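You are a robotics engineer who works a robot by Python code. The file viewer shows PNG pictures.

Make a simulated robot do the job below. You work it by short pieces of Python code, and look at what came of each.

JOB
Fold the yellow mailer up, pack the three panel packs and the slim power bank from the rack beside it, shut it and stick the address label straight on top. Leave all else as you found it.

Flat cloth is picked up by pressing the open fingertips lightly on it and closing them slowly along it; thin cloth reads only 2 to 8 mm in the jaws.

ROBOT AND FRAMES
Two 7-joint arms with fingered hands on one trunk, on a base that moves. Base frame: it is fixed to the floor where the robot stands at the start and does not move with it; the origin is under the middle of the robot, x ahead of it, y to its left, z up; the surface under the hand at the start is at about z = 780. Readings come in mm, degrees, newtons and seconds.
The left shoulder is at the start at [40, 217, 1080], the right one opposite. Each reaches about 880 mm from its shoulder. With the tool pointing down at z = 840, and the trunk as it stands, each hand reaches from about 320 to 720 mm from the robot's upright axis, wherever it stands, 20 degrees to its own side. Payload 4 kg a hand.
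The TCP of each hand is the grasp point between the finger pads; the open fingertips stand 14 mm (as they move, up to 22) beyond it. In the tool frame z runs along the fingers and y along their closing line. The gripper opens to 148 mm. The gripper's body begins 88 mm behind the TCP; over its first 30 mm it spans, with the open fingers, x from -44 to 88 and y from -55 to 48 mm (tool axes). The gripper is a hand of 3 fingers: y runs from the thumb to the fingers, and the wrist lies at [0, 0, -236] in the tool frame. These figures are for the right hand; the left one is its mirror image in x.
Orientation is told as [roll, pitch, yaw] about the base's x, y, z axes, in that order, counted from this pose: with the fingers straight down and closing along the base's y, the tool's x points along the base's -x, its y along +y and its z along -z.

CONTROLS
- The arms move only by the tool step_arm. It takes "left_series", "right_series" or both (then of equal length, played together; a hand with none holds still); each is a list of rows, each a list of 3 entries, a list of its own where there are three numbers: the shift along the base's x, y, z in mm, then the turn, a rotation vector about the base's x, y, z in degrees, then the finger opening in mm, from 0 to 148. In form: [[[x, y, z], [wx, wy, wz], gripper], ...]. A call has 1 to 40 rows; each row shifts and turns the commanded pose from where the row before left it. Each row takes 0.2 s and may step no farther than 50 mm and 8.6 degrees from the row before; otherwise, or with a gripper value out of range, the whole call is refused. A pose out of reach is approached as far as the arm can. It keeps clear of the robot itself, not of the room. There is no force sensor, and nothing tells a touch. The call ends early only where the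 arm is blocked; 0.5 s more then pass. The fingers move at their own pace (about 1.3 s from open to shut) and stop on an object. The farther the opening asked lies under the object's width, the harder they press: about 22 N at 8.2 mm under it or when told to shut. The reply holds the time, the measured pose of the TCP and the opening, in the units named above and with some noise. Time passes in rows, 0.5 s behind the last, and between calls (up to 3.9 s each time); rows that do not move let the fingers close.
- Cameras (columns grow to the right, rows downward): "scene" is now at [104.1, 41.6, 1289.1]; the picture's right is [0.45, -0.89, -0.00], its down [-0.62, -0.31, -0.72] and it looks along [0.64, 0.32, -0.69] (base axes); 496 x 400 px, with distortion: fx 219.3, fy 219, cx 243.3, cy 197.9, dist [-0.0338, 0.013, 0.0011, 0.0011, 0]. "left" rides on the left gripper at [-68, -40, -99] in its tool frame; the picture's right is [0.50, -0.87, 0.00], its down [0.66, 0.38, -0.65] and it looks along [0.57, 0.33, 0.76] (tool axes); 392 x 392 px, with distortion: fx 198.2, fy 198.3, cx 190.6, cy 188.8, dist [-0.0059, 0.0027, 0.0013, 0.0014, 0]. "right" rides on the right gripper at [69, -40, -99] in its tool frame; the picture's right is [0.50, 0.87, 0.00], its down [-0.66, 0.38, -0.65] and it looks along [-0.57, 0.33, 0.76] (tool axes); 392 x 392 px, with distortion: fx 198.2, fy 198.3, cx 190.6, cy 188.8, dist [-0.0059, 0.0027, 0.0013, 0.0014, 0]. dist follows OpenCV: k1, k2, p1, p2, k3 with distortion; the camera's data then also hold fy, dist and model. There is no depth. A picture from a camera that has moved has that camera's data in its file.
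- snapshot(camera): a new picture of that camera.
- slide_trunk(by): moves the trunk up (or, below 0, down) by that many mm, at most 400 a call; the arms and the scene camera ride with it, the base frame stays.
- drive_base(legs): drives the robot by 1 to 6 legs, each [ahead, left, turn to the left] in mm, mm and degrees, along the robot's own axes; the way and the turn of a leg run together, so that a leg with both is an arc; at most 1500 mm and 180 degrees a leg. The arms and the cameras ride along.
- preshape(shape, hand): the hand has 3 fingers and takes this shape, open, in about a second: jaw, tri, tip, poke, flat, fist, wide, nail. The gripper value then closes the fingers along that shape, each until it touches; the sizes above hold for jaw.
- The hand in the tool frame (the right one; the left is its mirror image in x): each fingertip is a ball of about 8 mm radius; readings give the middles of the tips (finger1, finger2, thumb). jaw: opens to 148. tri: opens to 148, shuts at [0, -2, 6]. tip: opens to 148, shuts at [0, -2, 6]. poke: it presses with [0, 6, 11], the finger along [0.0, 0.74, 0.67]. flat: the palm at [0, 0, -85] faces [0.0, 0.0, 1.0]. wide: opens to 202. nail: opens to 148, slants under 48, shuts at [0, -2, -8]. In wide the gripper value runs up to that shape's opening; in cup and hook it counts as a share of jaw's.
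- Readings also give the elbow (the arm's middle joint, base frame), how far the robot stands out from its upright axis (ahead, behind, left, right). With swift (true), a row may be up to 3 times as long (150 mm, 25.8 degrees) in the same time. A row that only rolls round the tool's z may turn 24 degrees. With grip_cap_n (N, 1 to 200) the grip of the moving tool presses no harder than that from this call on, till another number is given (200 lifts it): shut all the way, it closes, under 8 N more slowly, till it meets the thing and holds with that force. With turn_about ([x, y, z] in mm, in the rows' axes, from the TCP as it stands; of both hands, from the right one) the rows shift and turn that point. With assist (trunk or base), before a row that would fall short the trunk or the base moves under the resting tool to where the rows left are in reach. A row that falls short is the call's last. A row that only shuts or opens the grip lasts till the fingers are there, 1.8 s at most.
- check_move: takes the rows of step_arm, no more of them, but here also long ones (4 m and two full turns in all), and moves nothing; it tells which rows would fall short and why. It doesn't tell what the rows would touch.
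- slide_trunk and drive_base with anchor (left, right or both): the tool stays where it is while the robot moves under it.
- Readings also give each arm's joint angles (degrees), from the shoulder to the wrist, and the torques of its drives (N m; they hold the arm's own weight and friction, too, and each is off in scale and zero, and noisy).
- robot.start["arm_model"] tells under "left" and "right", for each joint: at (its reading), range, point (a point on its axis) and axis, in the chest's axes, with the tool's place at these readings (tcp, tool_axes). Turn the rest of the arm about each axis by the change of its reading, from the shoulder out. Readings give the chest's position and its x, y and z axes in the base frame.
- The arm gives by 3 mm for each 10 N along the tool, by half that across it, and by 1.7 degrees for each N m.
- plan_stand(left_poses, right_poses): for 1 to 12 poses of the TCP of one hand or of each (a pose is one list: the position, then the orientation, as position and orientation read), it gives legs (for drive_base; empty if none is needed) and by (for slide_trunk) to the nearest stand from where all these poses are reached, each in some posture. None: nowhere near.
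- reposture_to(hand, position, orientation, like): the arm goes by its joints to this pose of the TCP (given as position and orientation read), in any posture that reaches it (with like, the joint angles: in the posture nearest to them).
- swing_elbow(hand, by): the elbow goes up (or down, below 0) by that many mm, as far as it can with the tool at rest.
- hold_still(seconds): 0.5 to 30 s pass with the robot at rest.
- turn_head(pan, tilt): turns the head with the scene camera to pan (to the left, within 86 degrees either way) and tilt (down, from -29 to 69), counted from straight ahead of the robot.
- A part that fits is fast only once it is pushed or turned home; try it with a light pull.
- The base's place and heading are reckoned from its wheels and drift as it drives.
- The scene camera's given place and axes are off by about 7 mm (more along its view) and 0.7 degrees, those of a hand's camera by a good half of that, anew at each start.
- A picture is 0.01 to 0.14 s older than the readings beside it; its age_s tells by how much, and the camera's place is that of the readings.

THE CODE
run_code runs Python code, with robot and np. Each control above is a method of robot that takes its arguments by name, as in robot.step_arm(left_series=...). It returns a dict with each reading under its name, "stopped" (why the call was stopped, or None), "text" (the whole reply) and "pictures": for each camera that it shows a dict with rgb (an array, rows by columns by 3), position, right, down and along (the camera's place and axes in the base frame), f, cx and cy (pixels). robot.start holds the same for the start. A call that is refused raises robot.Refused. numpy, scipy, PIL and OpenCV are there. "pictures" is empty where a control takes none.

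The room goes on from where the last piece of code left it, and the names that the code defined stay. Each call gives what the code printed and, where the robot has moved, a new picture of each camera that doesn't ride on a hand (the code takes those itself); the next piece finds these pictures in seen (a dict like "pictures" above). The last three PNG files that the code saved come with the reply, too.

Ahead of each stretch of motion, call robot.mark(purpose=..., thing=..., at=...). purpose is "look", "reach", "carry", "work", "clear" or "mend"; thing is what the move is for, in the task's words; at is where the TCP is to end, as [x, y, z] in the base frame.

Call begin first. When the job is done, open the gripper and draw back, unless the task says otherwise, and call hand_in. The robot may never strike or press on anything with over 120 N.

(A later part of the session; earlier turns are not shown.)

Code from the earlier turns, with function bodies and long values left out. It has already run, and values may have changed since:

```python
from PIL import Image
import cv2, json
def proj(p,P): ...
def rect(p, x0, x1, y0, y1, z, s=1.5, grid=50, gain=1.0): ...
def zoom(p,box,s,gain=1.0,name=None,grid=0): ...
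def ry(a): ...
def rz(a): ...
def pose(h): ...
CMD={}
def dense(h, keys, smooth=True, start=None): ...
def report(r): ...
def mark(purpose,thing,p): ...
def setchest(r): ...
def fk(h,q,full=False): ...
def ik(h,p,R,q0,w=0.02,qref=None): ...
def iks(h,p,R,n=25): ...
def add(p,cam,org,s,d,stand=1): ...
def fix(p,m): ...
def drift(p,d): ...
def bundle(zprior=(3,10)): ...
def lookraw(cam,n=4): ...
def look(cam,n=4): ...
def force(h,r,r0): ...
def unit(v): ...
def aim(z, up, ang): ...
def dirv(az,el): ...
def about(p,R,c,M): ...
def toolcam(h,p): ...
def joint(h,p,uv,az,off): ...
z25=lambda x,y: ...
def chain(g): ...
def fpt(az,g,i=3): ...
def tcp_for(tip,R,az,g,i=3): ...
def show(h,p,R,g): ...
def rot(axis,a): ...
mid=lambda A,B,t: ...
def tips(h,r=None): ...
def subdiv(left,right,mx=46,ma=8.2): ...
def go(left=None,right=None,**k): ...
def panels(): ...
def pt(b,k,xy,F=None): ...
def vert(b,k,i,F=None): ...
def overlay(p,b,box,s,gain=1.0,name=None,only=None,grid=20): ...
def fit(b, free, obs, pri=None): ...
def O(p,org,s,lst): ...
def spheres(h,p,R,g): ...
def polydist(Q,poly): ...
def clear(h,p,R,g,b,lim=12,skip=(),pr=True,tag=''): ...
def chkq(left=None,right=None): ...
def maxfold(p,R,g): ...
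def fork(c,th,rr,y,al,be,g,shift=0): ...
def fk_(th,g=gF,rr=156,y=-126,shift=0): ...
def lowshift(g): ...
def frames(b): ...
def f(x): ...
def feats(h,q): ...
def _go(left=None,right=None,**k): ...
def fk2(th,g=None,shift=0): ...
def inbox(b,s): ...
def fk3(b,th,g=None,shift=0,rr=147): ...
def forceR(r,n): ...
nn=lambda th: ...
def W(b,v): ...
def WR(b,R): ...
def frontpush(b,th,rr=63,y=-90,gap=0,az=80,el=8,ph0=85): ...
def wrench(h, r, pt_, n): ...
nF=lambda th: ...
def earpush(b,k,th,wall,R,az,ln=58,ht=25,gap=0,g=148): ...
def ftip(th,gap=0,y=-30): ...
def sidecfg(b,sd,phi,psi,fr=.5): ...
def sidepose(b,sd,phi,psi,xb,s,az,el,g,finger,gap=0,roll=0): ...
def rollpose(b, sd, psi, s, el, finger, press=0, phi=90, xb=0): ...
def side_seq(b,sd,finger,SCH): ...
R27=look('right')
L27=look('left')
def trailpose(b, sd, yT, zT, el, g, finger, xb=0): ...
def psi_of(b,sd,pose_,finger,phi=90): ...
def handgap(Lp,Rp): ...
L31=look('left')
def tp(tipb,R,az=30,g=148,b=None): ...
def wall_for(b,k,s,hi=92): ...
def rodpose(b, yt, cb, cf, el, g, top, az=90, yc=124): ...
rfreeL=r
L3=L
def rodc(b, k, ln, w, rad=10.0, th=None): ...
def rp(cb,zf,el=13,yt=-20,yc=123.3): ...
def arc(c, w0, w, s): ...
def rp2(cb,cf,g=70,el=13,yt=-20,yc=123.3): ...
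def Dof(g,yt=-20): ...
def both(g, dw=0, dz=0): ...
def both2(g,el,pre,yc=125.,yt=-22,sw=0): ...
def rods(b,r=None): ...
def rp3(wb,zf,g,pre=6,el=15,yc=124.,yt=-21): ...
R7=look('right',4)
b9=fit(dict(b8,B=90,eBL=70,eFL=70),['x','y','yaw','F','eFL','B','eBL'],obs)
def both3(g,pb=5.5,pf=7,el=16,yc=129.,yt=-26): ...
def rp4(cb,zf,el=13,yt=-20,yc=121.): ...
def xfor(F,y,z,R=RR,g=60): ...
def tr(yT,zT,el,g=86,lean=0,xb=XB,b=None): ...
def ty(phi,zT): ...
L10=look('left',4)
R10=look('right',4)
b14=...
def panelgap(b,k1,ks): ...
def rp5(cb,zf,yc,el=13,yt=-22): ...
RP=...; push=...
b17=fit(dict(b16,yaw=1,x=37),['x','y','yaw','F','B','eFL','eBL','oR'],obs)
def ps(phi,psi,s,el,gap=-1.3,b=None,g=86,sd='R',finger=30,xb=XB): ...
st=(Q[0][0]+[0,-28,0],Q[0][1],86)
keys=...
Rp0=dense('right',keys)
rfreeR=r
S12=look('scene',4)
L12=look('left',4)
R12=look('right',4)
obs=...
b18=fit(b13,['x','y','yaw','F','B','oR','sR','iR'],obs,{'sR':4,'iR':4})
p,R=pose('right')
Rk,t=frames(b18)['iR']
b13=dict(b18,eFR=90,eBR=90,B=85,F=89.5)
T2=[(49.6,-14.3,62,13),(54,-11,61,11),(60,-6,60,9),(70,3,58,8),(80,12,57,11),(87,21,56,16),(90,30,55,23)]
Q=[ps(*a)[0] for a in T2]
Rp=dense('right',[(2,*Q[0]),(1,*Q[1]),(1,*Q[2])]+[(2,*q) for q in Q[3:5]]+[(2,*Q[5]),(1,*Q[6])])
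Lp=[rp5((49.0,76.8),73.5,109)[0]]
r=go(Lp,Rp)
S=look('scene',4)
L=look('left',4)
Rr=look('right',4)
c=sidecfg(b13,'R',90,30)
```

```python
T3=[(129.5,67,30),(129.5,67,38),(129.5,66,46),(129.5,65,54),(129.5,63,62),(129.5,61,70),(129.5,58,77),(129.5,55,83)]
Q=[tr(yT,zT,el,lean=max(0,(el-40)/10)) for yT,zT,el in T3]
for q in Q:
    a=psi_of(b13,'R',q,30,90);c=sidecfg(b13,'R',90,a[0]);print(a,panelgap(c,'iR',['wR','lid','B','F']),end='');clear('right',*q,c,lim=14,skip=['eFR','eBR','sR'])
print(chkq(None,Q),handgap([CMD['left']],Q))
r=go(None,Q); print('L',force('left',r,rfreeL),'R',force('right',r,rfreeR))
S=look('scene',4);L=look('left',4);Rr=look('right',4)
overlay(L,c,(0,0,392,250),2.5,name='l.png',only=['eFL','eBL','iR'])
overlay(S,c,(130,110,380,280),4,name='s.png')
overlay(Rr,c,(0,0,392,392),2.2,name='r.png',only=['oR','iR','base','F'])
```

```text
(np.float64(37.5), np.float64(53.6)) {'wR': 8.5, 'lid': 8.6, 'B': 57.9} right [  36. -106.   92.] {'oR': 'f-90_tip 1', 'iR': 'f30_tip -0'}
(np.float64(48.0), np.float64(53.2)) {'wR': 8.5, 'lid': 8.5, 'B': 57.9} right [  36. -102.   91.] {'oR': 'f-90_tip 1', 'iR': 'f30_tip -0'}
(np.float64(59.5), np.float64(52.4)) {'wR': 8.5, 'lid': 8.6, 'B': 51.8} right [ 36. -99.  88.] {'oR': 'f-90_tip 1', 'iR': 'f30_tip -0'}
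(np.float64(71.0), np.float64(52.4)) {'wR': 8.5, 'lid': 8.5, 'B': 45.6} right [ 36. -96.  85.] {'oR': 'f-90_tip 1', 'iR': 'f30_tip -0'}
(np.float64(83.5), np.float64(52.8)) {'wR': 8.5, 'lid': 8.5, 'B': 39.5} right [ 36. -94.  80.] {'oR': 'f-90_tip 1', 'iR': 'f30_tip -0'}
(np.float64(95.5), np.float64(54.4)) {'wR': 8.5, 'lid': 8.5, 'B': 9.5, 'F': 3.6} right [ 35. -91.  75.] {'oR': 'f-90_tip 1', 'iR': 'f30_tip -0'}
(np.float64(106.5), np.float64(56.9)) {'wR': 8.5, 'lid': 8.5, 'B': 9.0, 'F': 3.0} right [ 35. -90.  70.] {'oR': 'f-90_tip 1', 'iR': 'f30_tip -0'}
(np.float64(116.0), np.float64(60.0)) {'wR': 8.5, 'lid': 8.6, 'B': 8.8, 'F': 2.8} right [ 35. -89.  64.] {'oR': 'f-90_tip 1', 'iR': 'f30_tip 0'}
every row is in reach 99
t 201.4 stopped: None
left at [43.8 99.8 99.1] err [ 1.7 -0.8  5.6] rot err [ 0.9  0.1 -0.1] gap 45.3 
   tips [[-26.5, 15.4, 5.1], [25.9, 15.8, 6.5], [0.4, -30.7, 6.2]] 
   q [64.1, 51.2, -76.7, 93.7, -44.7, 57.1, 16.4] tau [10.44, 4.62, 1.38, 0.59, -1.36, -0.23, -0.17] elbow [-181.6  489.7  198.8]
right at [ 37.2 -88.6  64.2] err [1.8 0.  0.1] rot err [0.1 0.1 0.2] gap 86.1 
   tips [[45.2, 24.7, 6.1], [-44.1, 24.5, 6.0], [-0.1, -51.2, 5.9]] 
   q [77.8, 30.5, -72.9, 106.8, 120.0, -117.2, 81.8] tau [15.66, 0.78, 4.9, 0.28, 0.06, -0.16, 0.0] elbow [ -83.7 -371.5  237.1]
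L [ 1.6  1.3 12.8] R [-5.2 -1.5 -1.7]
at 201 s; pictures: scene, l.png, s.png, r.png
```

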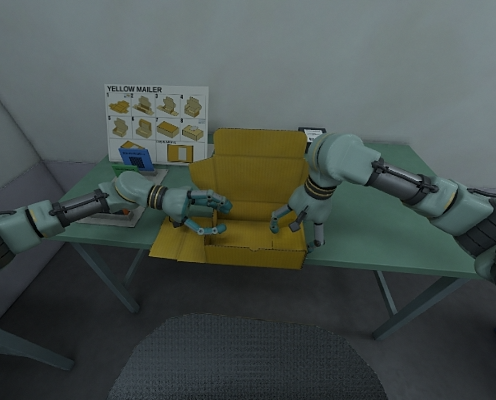

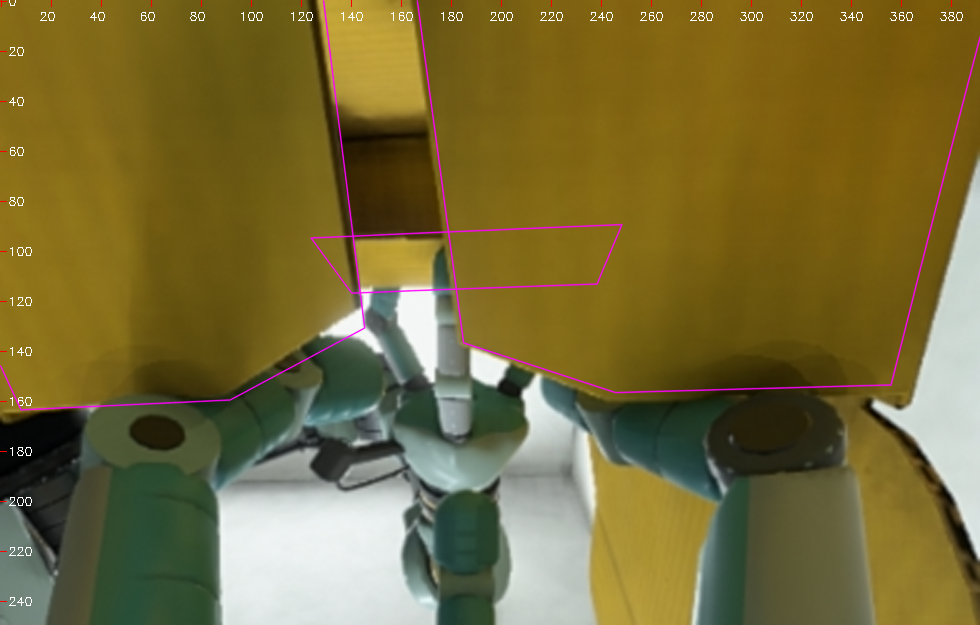

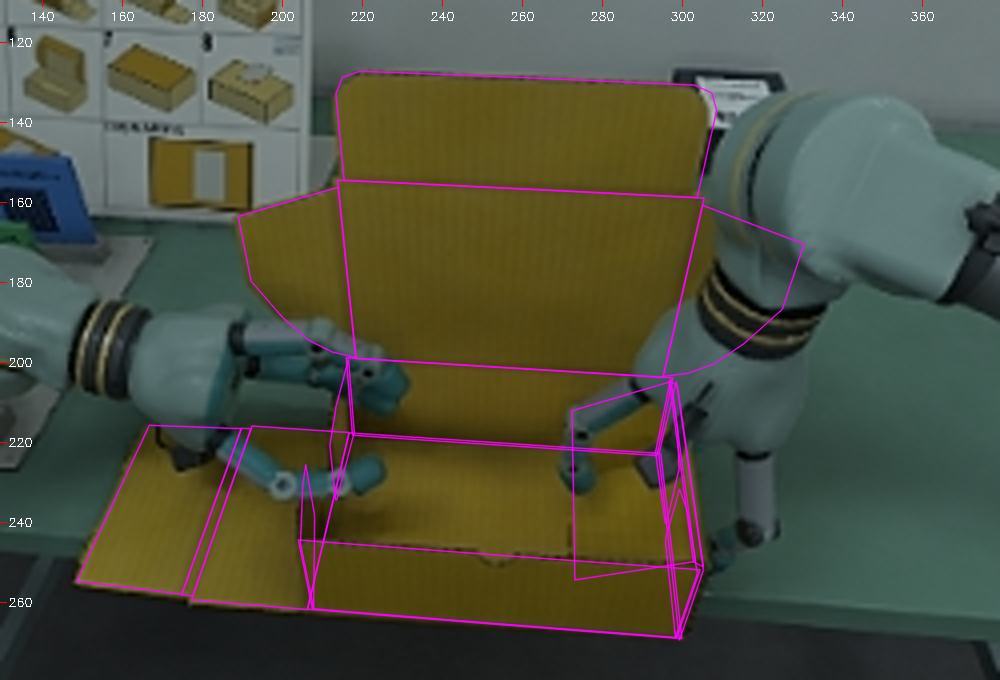

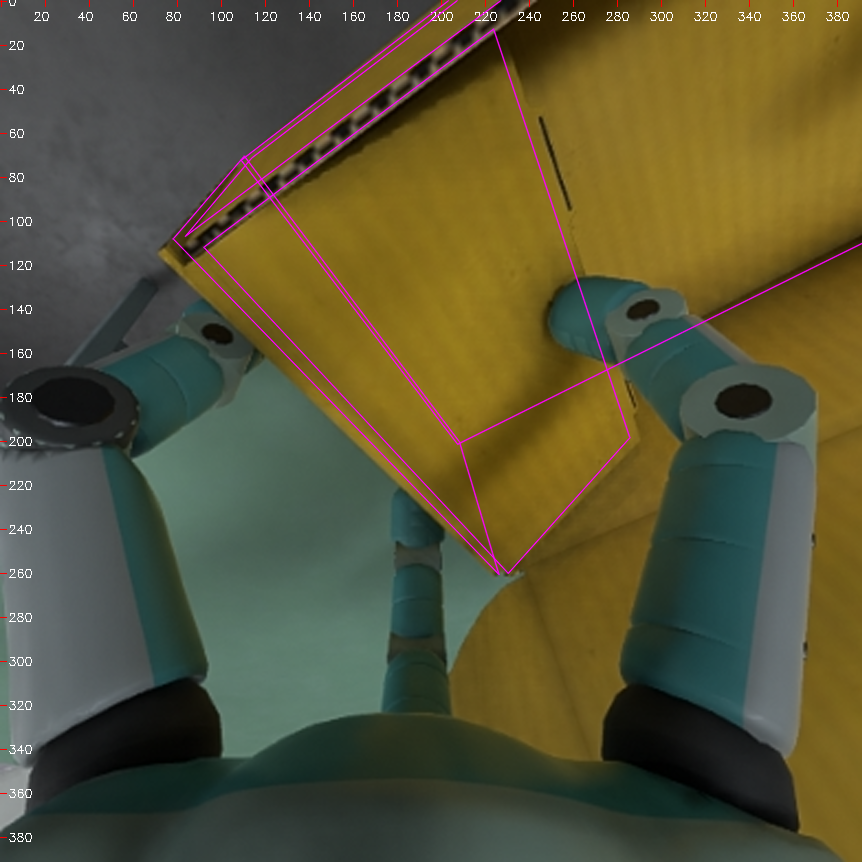

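```python
T4=[(78,54,85),(70,52,86),(62,49,87),(54,46,88),(46,43,89)]
Q=[tr(129.5,zT,el,g=g,lean=4.3) for g,zT,el in T4]
for q in Q:
    a=psi_of(b13,'R',q,30,90);c=sidecfg(b13,'R',90,a[0]);print(a,end='');clear('right',*q,c,lim=14,skip=['eFR','eBR','sR'])
r=go(None,Q,grip_cap_n=14); print('L',force('left',r,rfreeL))
S=look('scene',4);L=look('left',4);Rr=look('right',4)
print(np.round((tips('right')-[b13['x'],b13['y'],0])@rz(b13['yaw']),1))
overlay(L,c,(0,0,392,250),2.5,name='l.png',only=['eFL','eBL','iR'])
overlay(S,c,(130,110,380,280),4,name='s.png')
overlay(Rr,c,(0,0,392,392),2.2,name='r.png',only=['oR','iR','base','F'])
```

```text
(np.float64(122.0), np.float64(55.6)) right [ 36. -90.  62.] {'oR': 'f-90_tip 1', 'iR': 'f30_tip -0'}
(np.float64(128.5), np.float64(51.4)) right [ 36. -92.  59.] {'oR': 'f-90_tip 1', 'iR': 'f30_tip -0'}
(np.float64(136.5), np.float64(48.1)) right [ 36. -94.  56.] {'oR': 'f-90_tip 1', 'iR': 'f30_tip -0'}
(np.float64(145.5), np.float64(45.6)) right [ 36. -96.  53.] {'oR': 'f-90_tip 1', 'iR': 'f30_tip -0'}
(np.float64(154.5), np.float64(43.9)) right [ 36. -98.  49.] {'oR': 'f-90_tip 1', 'iR': 'f30_tip -0'}
t 203.1 stopped: None
left at [ 42.5 100.1  99.3] err [ 0.4 -0.6  5.7] rot err [ 0.8  0.4 -0. ] gap 47.5 
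   tips [[-27.3, 14.3, 6.8], [25.9, 15.8, 6.5], [-0.1, -31.3, 5.0]] 
   q [64.1, 51.2, -76.8, 93.8, -44.7, 57.1, 16.6] tau [9.95, 4.86, 1.2, 0.26, -1.59, -0.41, -0.22] elbow [-181.6  489.7  198.8]
right at [ 38.  -97.4  49.1] err [ 2.2  0.4 -0.2] rot err [-0.1 -0.4  0.1] gap 48.9 
   tips [[24.2, 15.0, 4.2], [-24.7, 13.2, 3.8], [0.4, -30.3, 4.6]] 
   q [79.5, 28.9, -77.8, 106.2, 119.4, -119.8, 85.0] tau [14.8, 0.35, 4.8, 0.01, 0.04, -0.09, 0.02] elbow [ -78.5 -361.6  247.7]
L [ 1.   1.2 13.8]
[[  -3.1  -85.2   45.4]
 [  19.8 -128.4   47. ]
 [ -30.2 -128.5   42.1]]
at 204 s; pictures: scene, l.png, s.png, r.png
```

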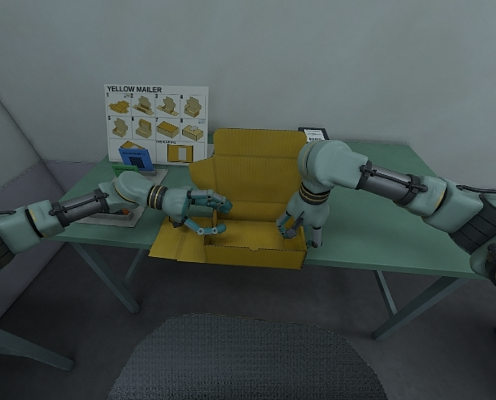

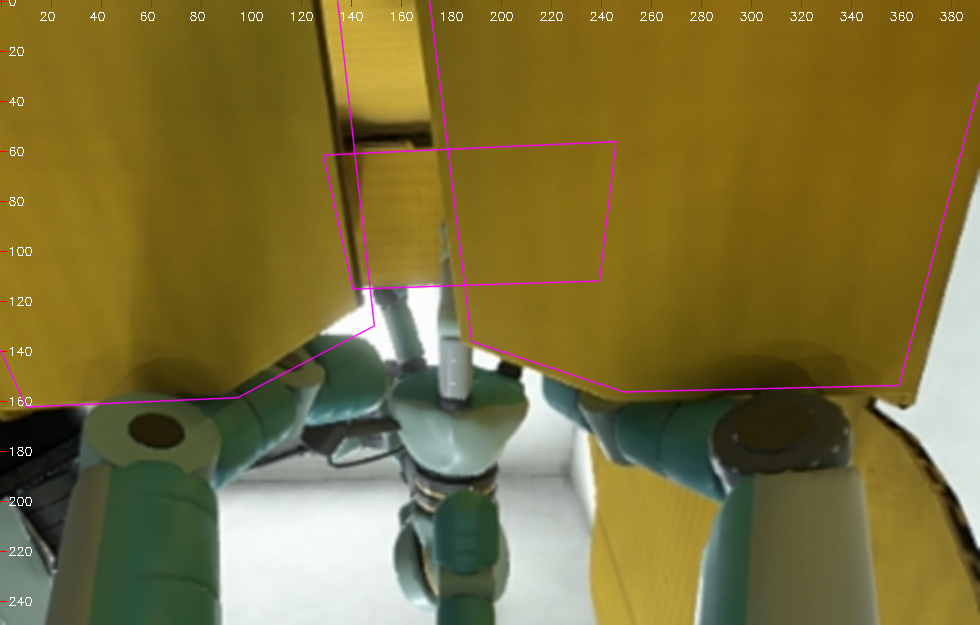

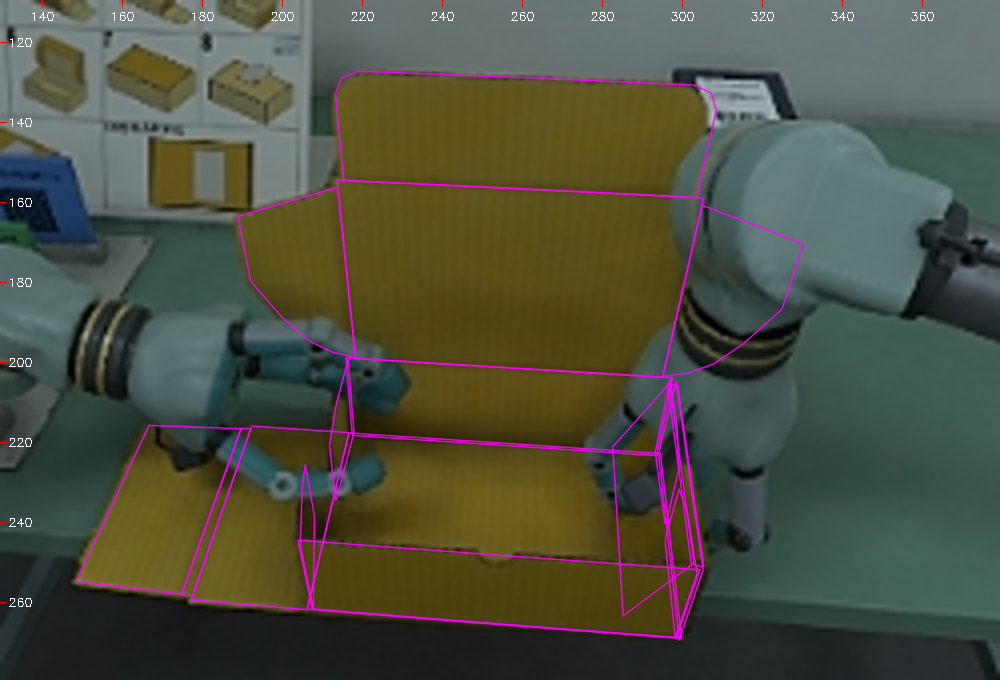

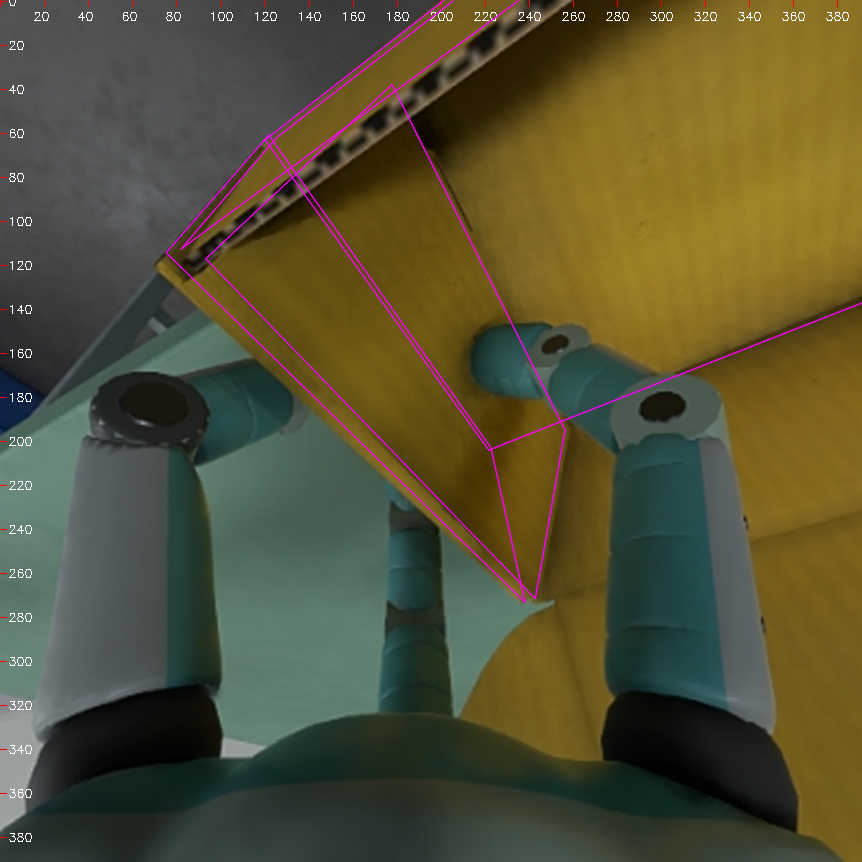

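```python
T5=[(39,38,89.5),(32,34,90),(25,30,90),(19,28,90),(12,27,90)]
Q=[tr(129.3,zT,el,g=max(g,21),lean=4)[:2]+(g,) for g,zT,el in T5]
for q in Q[-1:]: clear('right',*q,sidecfg(b13,'R',90,180),lim=14,skip=['eFR','eBR'])
r=go(None,Q+[Q[-1]],grip_cap_n=18); print('L',force('left',r,rfreeL))
S=look('scene',4);L=look('left',4);Rr=look('right',4)
print(np.round((tips('right')-[b13['x'],b13['y'],0])@rz(b13['yaw']),1))
c=sidecfg(b13,'R',90,180)
overlay(L,c,(0,0,392,250),2.5,name='l.png',only=['eFL','eBL','iR'])
overlay(S,c,(130,110,380,280),4,name='s.png')
zoom(Rr,(40,0,320,300),3.3,1.8,'r.png',20)
```

```text
right [  36. -104.   33.] {'oR': 'f150_tip -1', 'sR': 'f150_prox 12', 'iR': 'f30_tip -5'}
t 205.1 stopped: None
left at [ 42.1 100.   99.1] err [ 0.  -0.6  5.6] rot err [ 0.8  0.4 -0.1] gap 46.7 
   tips [[-24.8, 15.2, 5.1], [25.9, 15.8, 6.5], [-0.1, -31.0, 5.8]] 
   q [64.0, 51.1, -76.8, 93.5, -44.7, 57.2, 16.3] tau [9.87, 3.72, 2.0, 0.2, -1.39, -0.19, -0.29] elbow [-181.7  488.4  197.1]
right at [  37.  -102.7   37.5] err [1.  1.  4.5] rot err [ 0.  -0.2  0.2] gap 27.4 
   tips [[11.2, 6.5, 0.5], [-8.5, 0.3, -1.4], [0.0, -13.3, 1.7]] 
   q [77.3, 28.9, -77.1, 105.5, 118.5, -121.3, 84.6] tau [11.28, -0.58, 3.37, 0.03, -0.24, 0.48, 0.19] elbow [ -82.2 -362.   236.7]
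L [ 1.6  1.5 12.5]
[[  -5.4 -106.1   37. ]
 [  -1.  -126.3   39.2]
 [ -16.7 -125.7   35. ]]
at 205 s; pictures: scene, l.png, s.png, r.png
```

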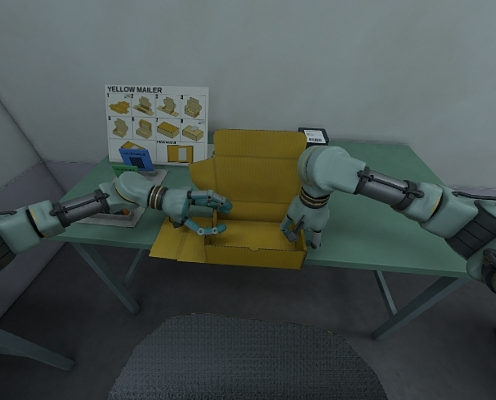

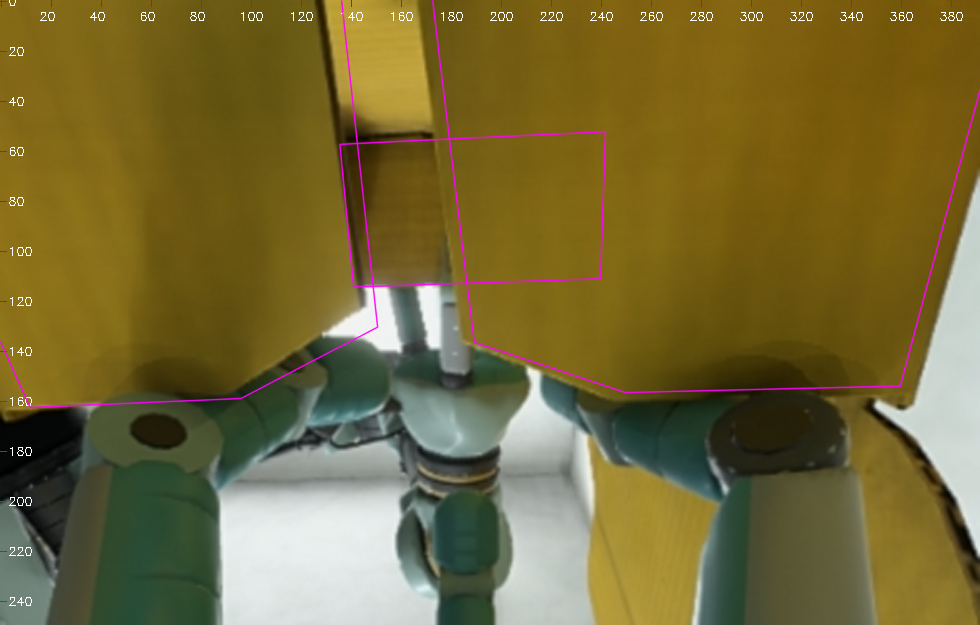

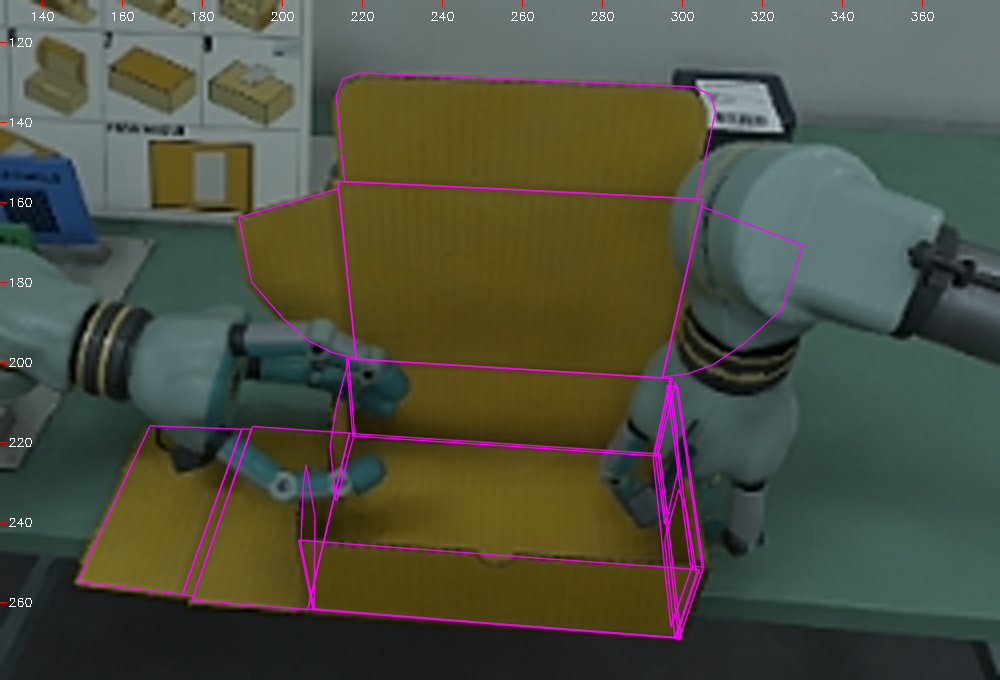

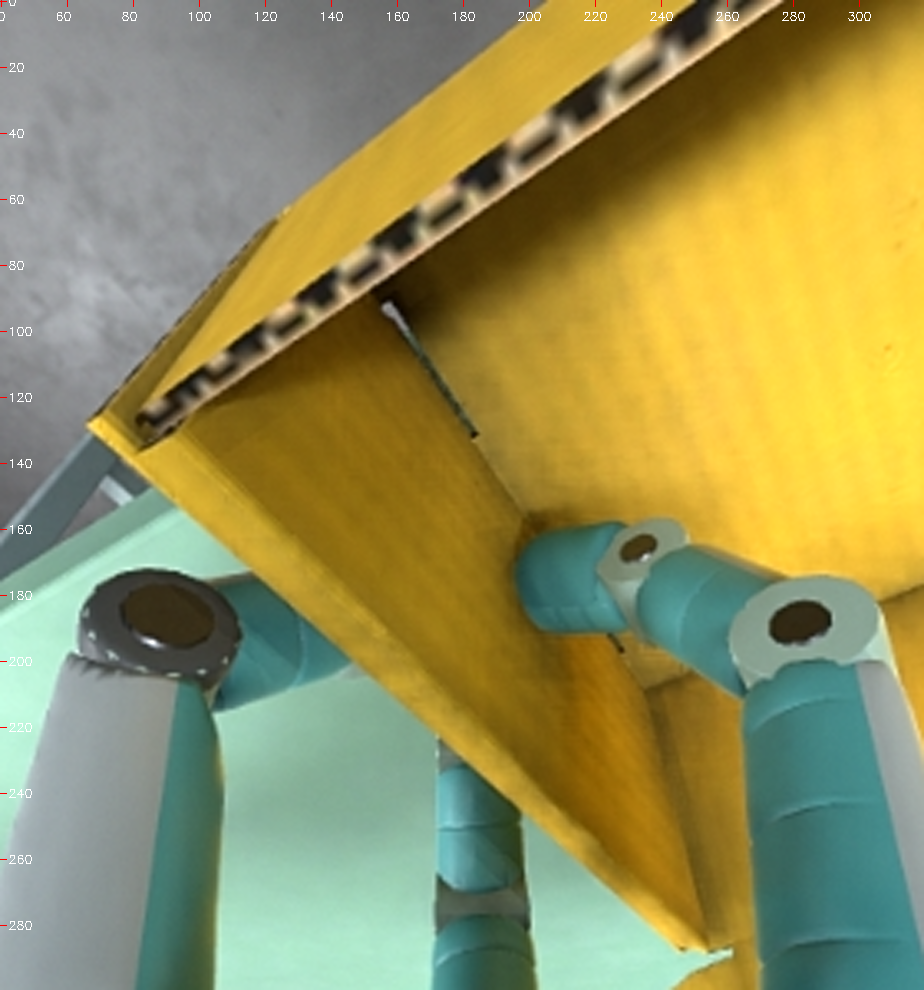

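```python
p0,R0,g0=CMD['right']
Q=[(p0+[0,0,3],R0,34),(p0+[0,0,6],R0,50),(p0+[0,0,8],R0,62)]
mark('clear','right side wall of the mailer',Q[-1][0])
r=go(None,Q,grip_cap_n=200)
S=look('scene',4);L=look('left',4);Rr=look('right',4)
print(np.round((tips('right')-[b13['x'],b13['y'],0])@rz(b13['yaw']),1))
overlay(Rr,c,(40,0,320,300),3.3,1.8,'r.png',only=['iR','oR','base'])
zoom(S,(130,110,380,280),4,1.5,'s.png')
```

```text
t 207.3 stopped: None
left at [ 42.4 100.1  99.2] err [ 0.3 -0.6  5.6] rot err [ 0.8  0.4 -0. ] gap 45.6 
   tips [[-27.5, 14.6, 6.3], [25.9, 15.8, 6.5], [-0.1, -31.0, 5.8]] 
   q [64.0, 51.2, -76.8, 93.8, -44.7, 57.0, 16.5] tau [9.89, 4.38, 1.45, -0.26, -1.51, -0.48, -0.29] elbow [-181.9  488.3  198.5]
right at [  37.9 -104.3   39.8] err [ 2.  -0.5 -1.2] rot err [-0.1  0.  -0.2] gap 61.8 
   tips [[33.9, 18.5, 5.8], [-34.2, 20.4, 6.1], [0.0, -38.8, 6.1]] 
   q [78.0, 29.0, -77.5, 105.6, 119.0, -121.2, 85.2] tau [15.57, 0.85, 6.15, 0.8, -0.07, -0.39, -0.04] elbow [ -79.7 -363.   238.4]
[[  -4.8  -82.    33.9]
 [  30.6 -140.2   36.2]
 [ -37.6 -139.9   31.4]]
at 207 s; pictures: scene, r.png, s.png
```

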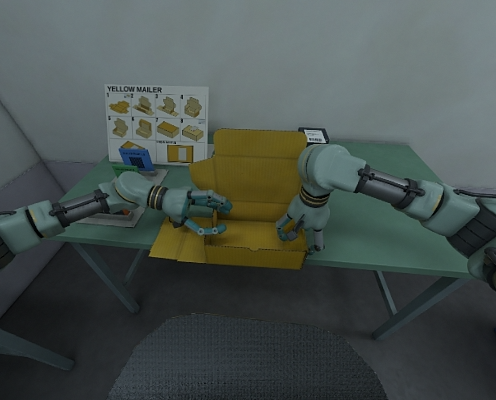

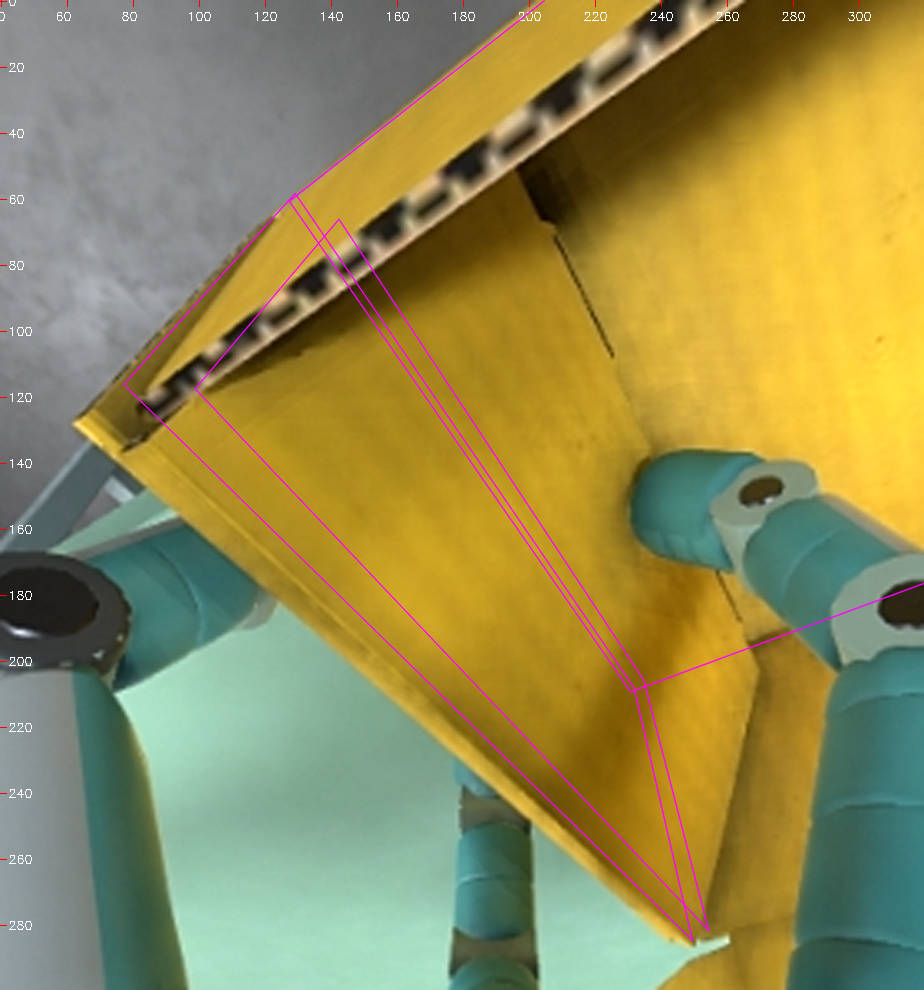

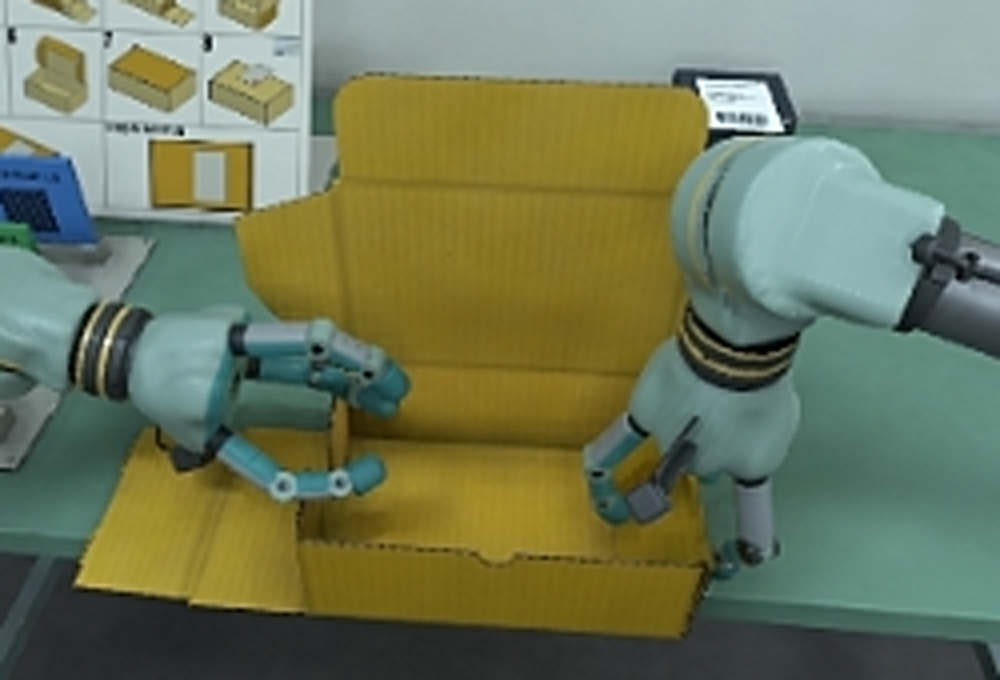

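```python
R13=look('right',8)
a=zoom(R13,(55,100,125,160),12,2.0,None,5); b_=zoom(R13,(190,40,250,130),9,2.2,None,5)
Image.fromarray(a).save('a.png');Image.fromarray(b_).save('b.png')
# slots and tabs from earlier pictures
def boxview(p,b,x0,x1,y0,y1,z,s,gain=1.5):
    xs=np.arange(x1,x0,-1/s);ys=np.arange(y1,y0,-1/s);X,Y=np.meshgrid(xs,ys,indexing='ij')
    P=np.stack([X.ravel(),Y.ravel(),np.full(X.size,z)],1)@rz(b['yaw']).T+[b['x'],b['y'],0]
    uv=proj(p,P).reshape(*X.shape,2).astype(np.float32)
    im=np.clip(cv2.remap(p['f32'],uv[...,0],uv[...,1],cv2.INTER_CUBIC)*gain,0,255).astype(np.uint8)
    st_=10 if s>3 else 20
    for x in np.arange(np.ceil(x0/st_)*st_,x1,st_): r_=int((x1-x)*s);cv2.line(im,(0,r_),(8,r_),(255,0,0));cv2.putText(im,str(int(x)),(10,r_+4),0,.4,(255,255,255))
    for y in np.arange(np.ceil(y0/st_)*st_,y1,st_): c_=int((y1-y)*s);cv2.line(im,(c_,0),(c_,8),(255,0,0));cv2.putText(im,str(int(y)),(c_-12,20),0,.4,(255,255,255))
    return im
i1=boxview(R7,b9,-80,80,-135,-90,2.5,5,2.0)
i2=boxview(L3 if False else L10,b14,-80,80,-135,-90,2.5,5,1.0)
Image.fromarray(np.hstack([i1,i2])).save('c.png')
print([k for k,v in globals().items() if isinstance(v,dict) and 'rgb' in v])
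```

```text
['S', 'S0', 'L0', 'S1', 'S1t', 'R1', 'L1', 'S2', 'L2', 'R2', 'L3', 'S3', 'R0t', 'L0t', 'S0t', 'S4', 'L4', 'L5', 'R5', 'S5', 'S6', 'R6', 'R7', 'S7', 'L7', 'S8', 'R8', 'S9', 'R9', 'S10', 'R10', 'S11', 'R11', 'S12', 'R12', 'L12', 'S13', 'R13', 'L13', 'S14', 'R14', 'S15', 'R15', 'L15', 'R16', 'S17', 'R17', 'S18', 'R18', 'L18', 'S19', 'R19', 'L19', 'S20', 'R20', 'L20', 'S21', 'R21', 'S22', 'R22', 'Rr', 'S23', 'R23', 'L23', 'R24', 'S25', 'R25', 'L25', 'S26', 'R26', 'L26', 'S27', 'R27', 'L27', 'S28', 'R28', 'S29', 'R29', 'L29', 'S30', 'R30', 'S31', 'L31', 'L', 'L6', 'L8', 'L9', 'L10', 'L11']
at 207 s; pictures: a.png, b.png, c.png
```

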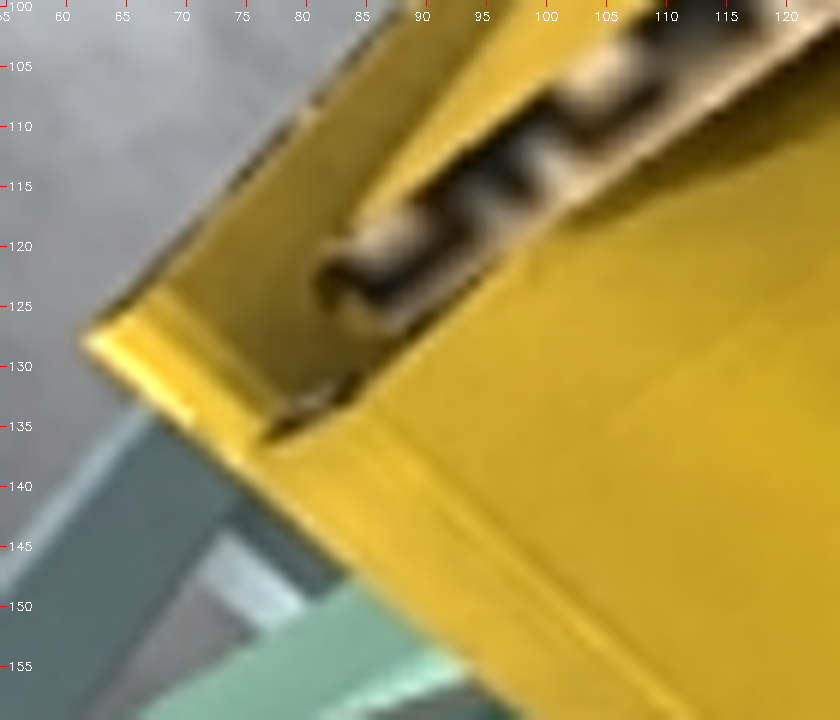

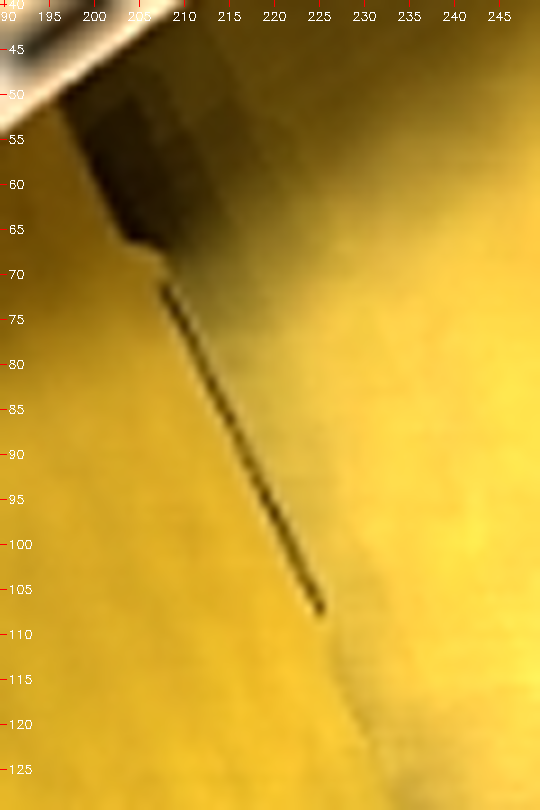

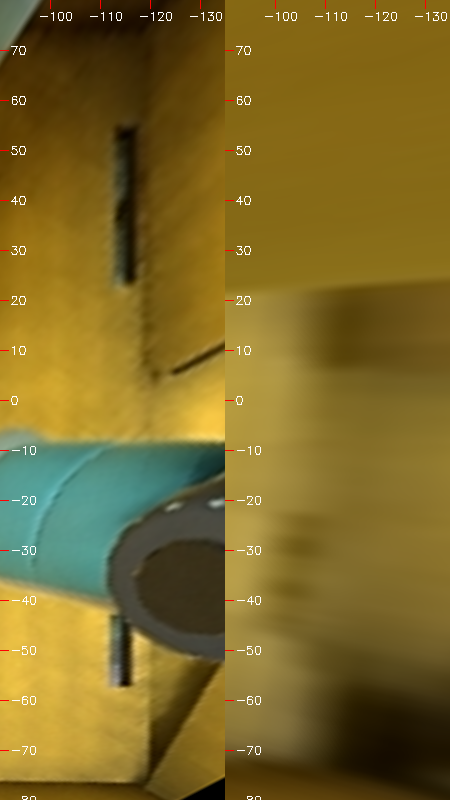

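```python
obs=[(R13,'oR',(-77,-194.5,-2.5),np.array([61.8,127.8])),(R13,'sR',(-74,-194.5,-2.5),np.array([76,136.7])),(R13,'sR',(-74,-202,-2.5),np.array([85,132.])),(R13,'oR',(-77,-118.3,-2.5),np.array([124,62.])),
(R13,'F',(-151.7,-115.5,-1.25),np.array([84,123.])),(R13,'iR',(70.5,-274.3,-2.5),np.array([268,205.])),(R13,'iR',(-57,-274.3,-2.5),np.array([203,66.])),(R13,'oR',(77,-194.5,-2.5),np.array([243,285.]))]
b19=fit(sidecfg(b13,'R',88,150),['x','y','oR','sR','iR','F'],obs)
a=overlay(R13,b19,(55,100,125,160),12,2.0,'a.png',only=['oR','sR','iR','F','eFR'],grid=5)
for c1 in (50,60,70,80,90):
    c=dict(b19,sR=c1);u=proj(R13,[pt(c,'sR',(-74,-194.5,-1.25)),pt(c,'sR',(-74,-202,-1.25))]);print(c1,u[1]-u[0])
# older pictures of the flat tab
for n in ('L1','L2','R1','R2','R0t','L0t'): print(n,globals()[n]['position'])
```

```text
{'x': 41.1, 'y': 14.2, 'oR': 89.2, 'sR': 60.7, 'iR': 94.0, 'F': 91.2} rms 1.46
50 [ 6.8 -0.9]
60 [10.  -4.1]
70 [12.8 -7. ]
80 [15.1 -9.6]
90 [ 16.9 -11.8]
L1 [ -0.9 336.5 367.4]
L2 [208.2  88.7 229.4]
R1 [ 23.8 -16.2 294.2]
R2 [ 133.3 -399.1  117.6]
R0t [ 181.7 -313.   295.7]
L0t [ 55.9  16.8 367.9]
at 207 s; pictures: a.png
```

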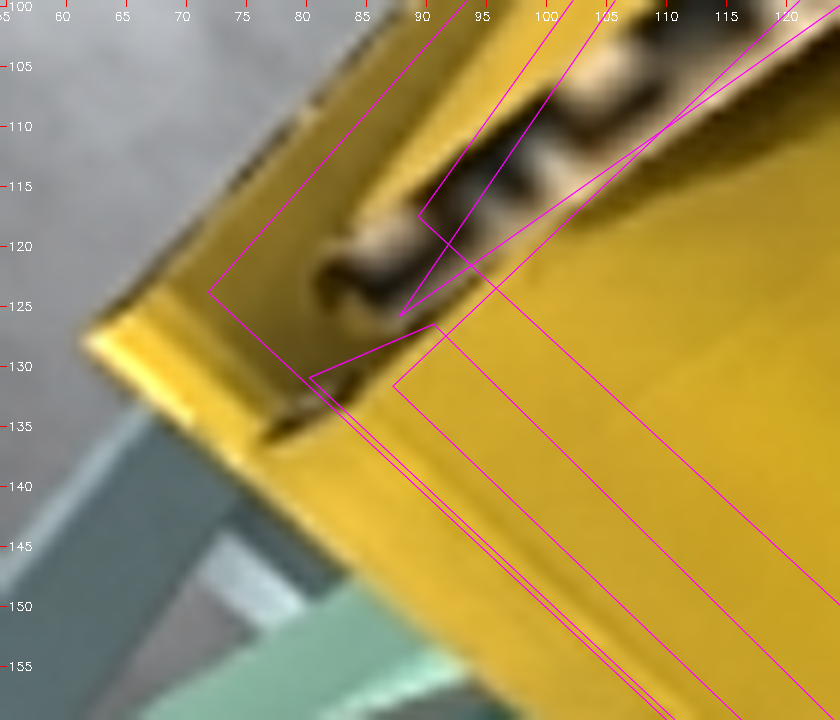

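```python
a=zoom(R12,(232,30,287,110),10,1.8,None,5); b_=zoom(R10,(205,10,260,90),10,1.6,None,5)
Image.fromarray(np.hstack([a,b_])).save('a.png')
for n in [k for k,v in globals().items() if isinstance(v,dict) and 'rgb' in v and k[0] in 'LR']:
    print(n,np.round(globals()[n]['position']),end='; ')
names=['R24','R25','R26','R27','R28','R29','R30','L29','L31','L27','L26','L25']
ims=[cv2.putText(zoom(globals()[n],(0,0,392,392),1,1.2).copy(),n,(5,20),0,.7,(255,0,0),2) for n in names]
Image.fromarray(np.vstack([np.hstack(ims[i:i+4]) for i in (0,4,8)])).save('b.png')
```

```text
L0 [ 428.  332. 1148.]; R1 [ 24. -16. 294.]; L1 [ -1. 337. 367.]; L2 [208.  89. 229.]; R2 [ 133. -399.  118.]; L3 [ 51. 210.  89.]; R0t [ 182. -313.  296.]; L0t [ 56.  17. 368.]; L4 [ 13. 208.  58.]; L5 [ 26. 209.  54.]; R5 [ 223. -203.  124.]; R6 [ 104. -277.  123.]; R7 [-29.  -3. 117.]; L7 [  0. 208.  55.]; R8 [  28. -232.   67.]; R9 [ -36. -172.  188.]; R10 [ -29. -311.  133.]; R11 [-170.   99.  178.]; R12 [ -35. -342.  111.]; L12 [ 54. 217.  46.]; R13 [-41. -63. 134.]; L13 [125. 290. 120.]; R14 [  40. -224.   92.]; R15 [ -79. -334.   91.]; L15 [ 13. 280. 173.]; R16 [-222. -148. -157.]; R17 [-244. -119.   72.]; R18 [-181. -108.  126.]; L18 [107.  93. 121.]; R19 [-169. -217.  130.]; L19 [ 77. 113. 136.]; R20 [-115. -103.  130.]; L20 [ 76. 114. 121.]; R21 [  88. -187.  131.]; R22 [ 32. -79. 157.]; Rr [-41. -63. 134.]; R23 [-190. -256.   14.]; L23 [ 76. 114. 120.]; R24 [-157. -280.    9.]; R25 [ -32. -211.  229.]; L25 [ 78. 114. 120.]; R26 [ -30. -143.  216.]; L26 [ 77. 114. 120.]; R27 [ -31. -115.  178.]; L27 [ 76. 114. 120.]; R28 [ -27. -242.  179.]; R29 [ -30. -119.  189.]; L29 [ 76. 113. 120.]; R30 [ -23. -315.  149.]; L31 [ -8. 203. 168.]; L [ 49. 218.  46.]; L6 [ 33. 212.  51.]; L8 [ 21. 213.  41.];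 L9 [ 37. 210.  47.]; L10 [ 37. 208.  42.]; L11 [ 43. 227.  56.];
at 207 s; pictures: a.png, b.png
```

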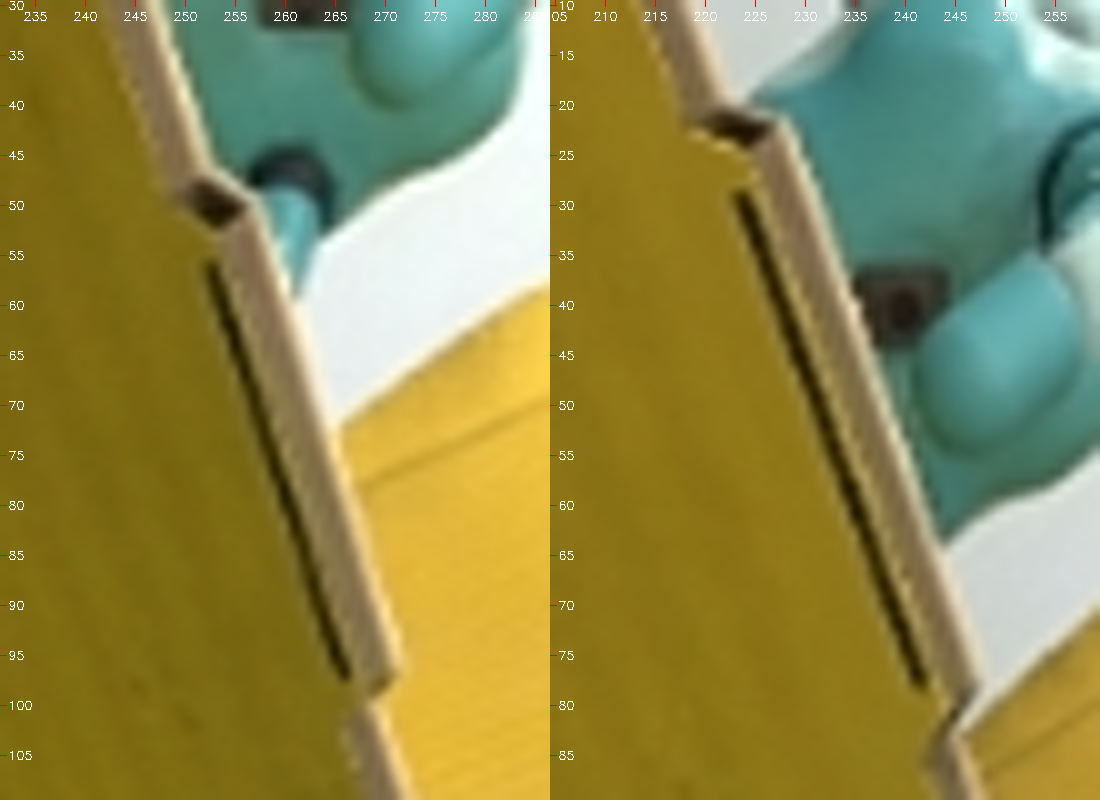

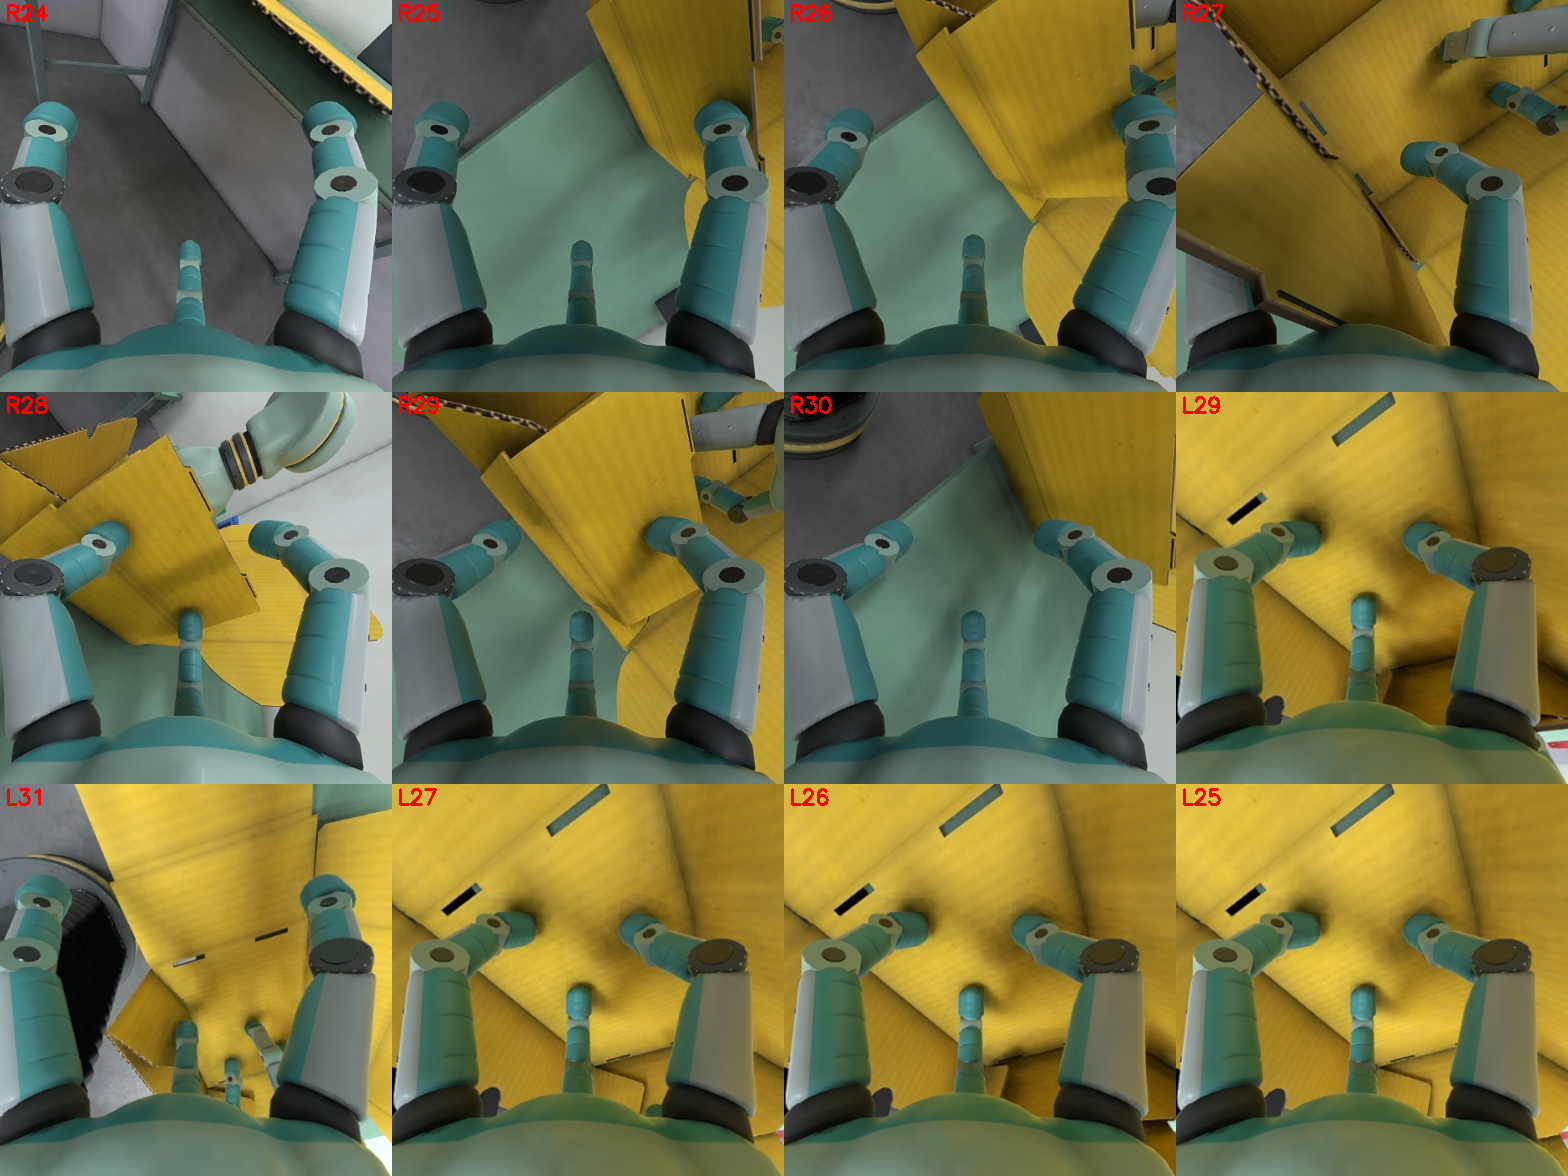

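```python
a=rect(L27,-60,125,60,175,2.5,s=5,grid=10,gain=1.0)
b_=rect(L31,-60,125,95,290,2.5,s=5,grid=10,gain=1.0)
Image.fromarray(a).save('a.png');Image.fromarray(b_).save('b.png')
zoom(R27,(60,260,190,340),8,1.8,'c.png',10)
```

```text
at 207 s; pictures: a.png, b.png, c.png
```

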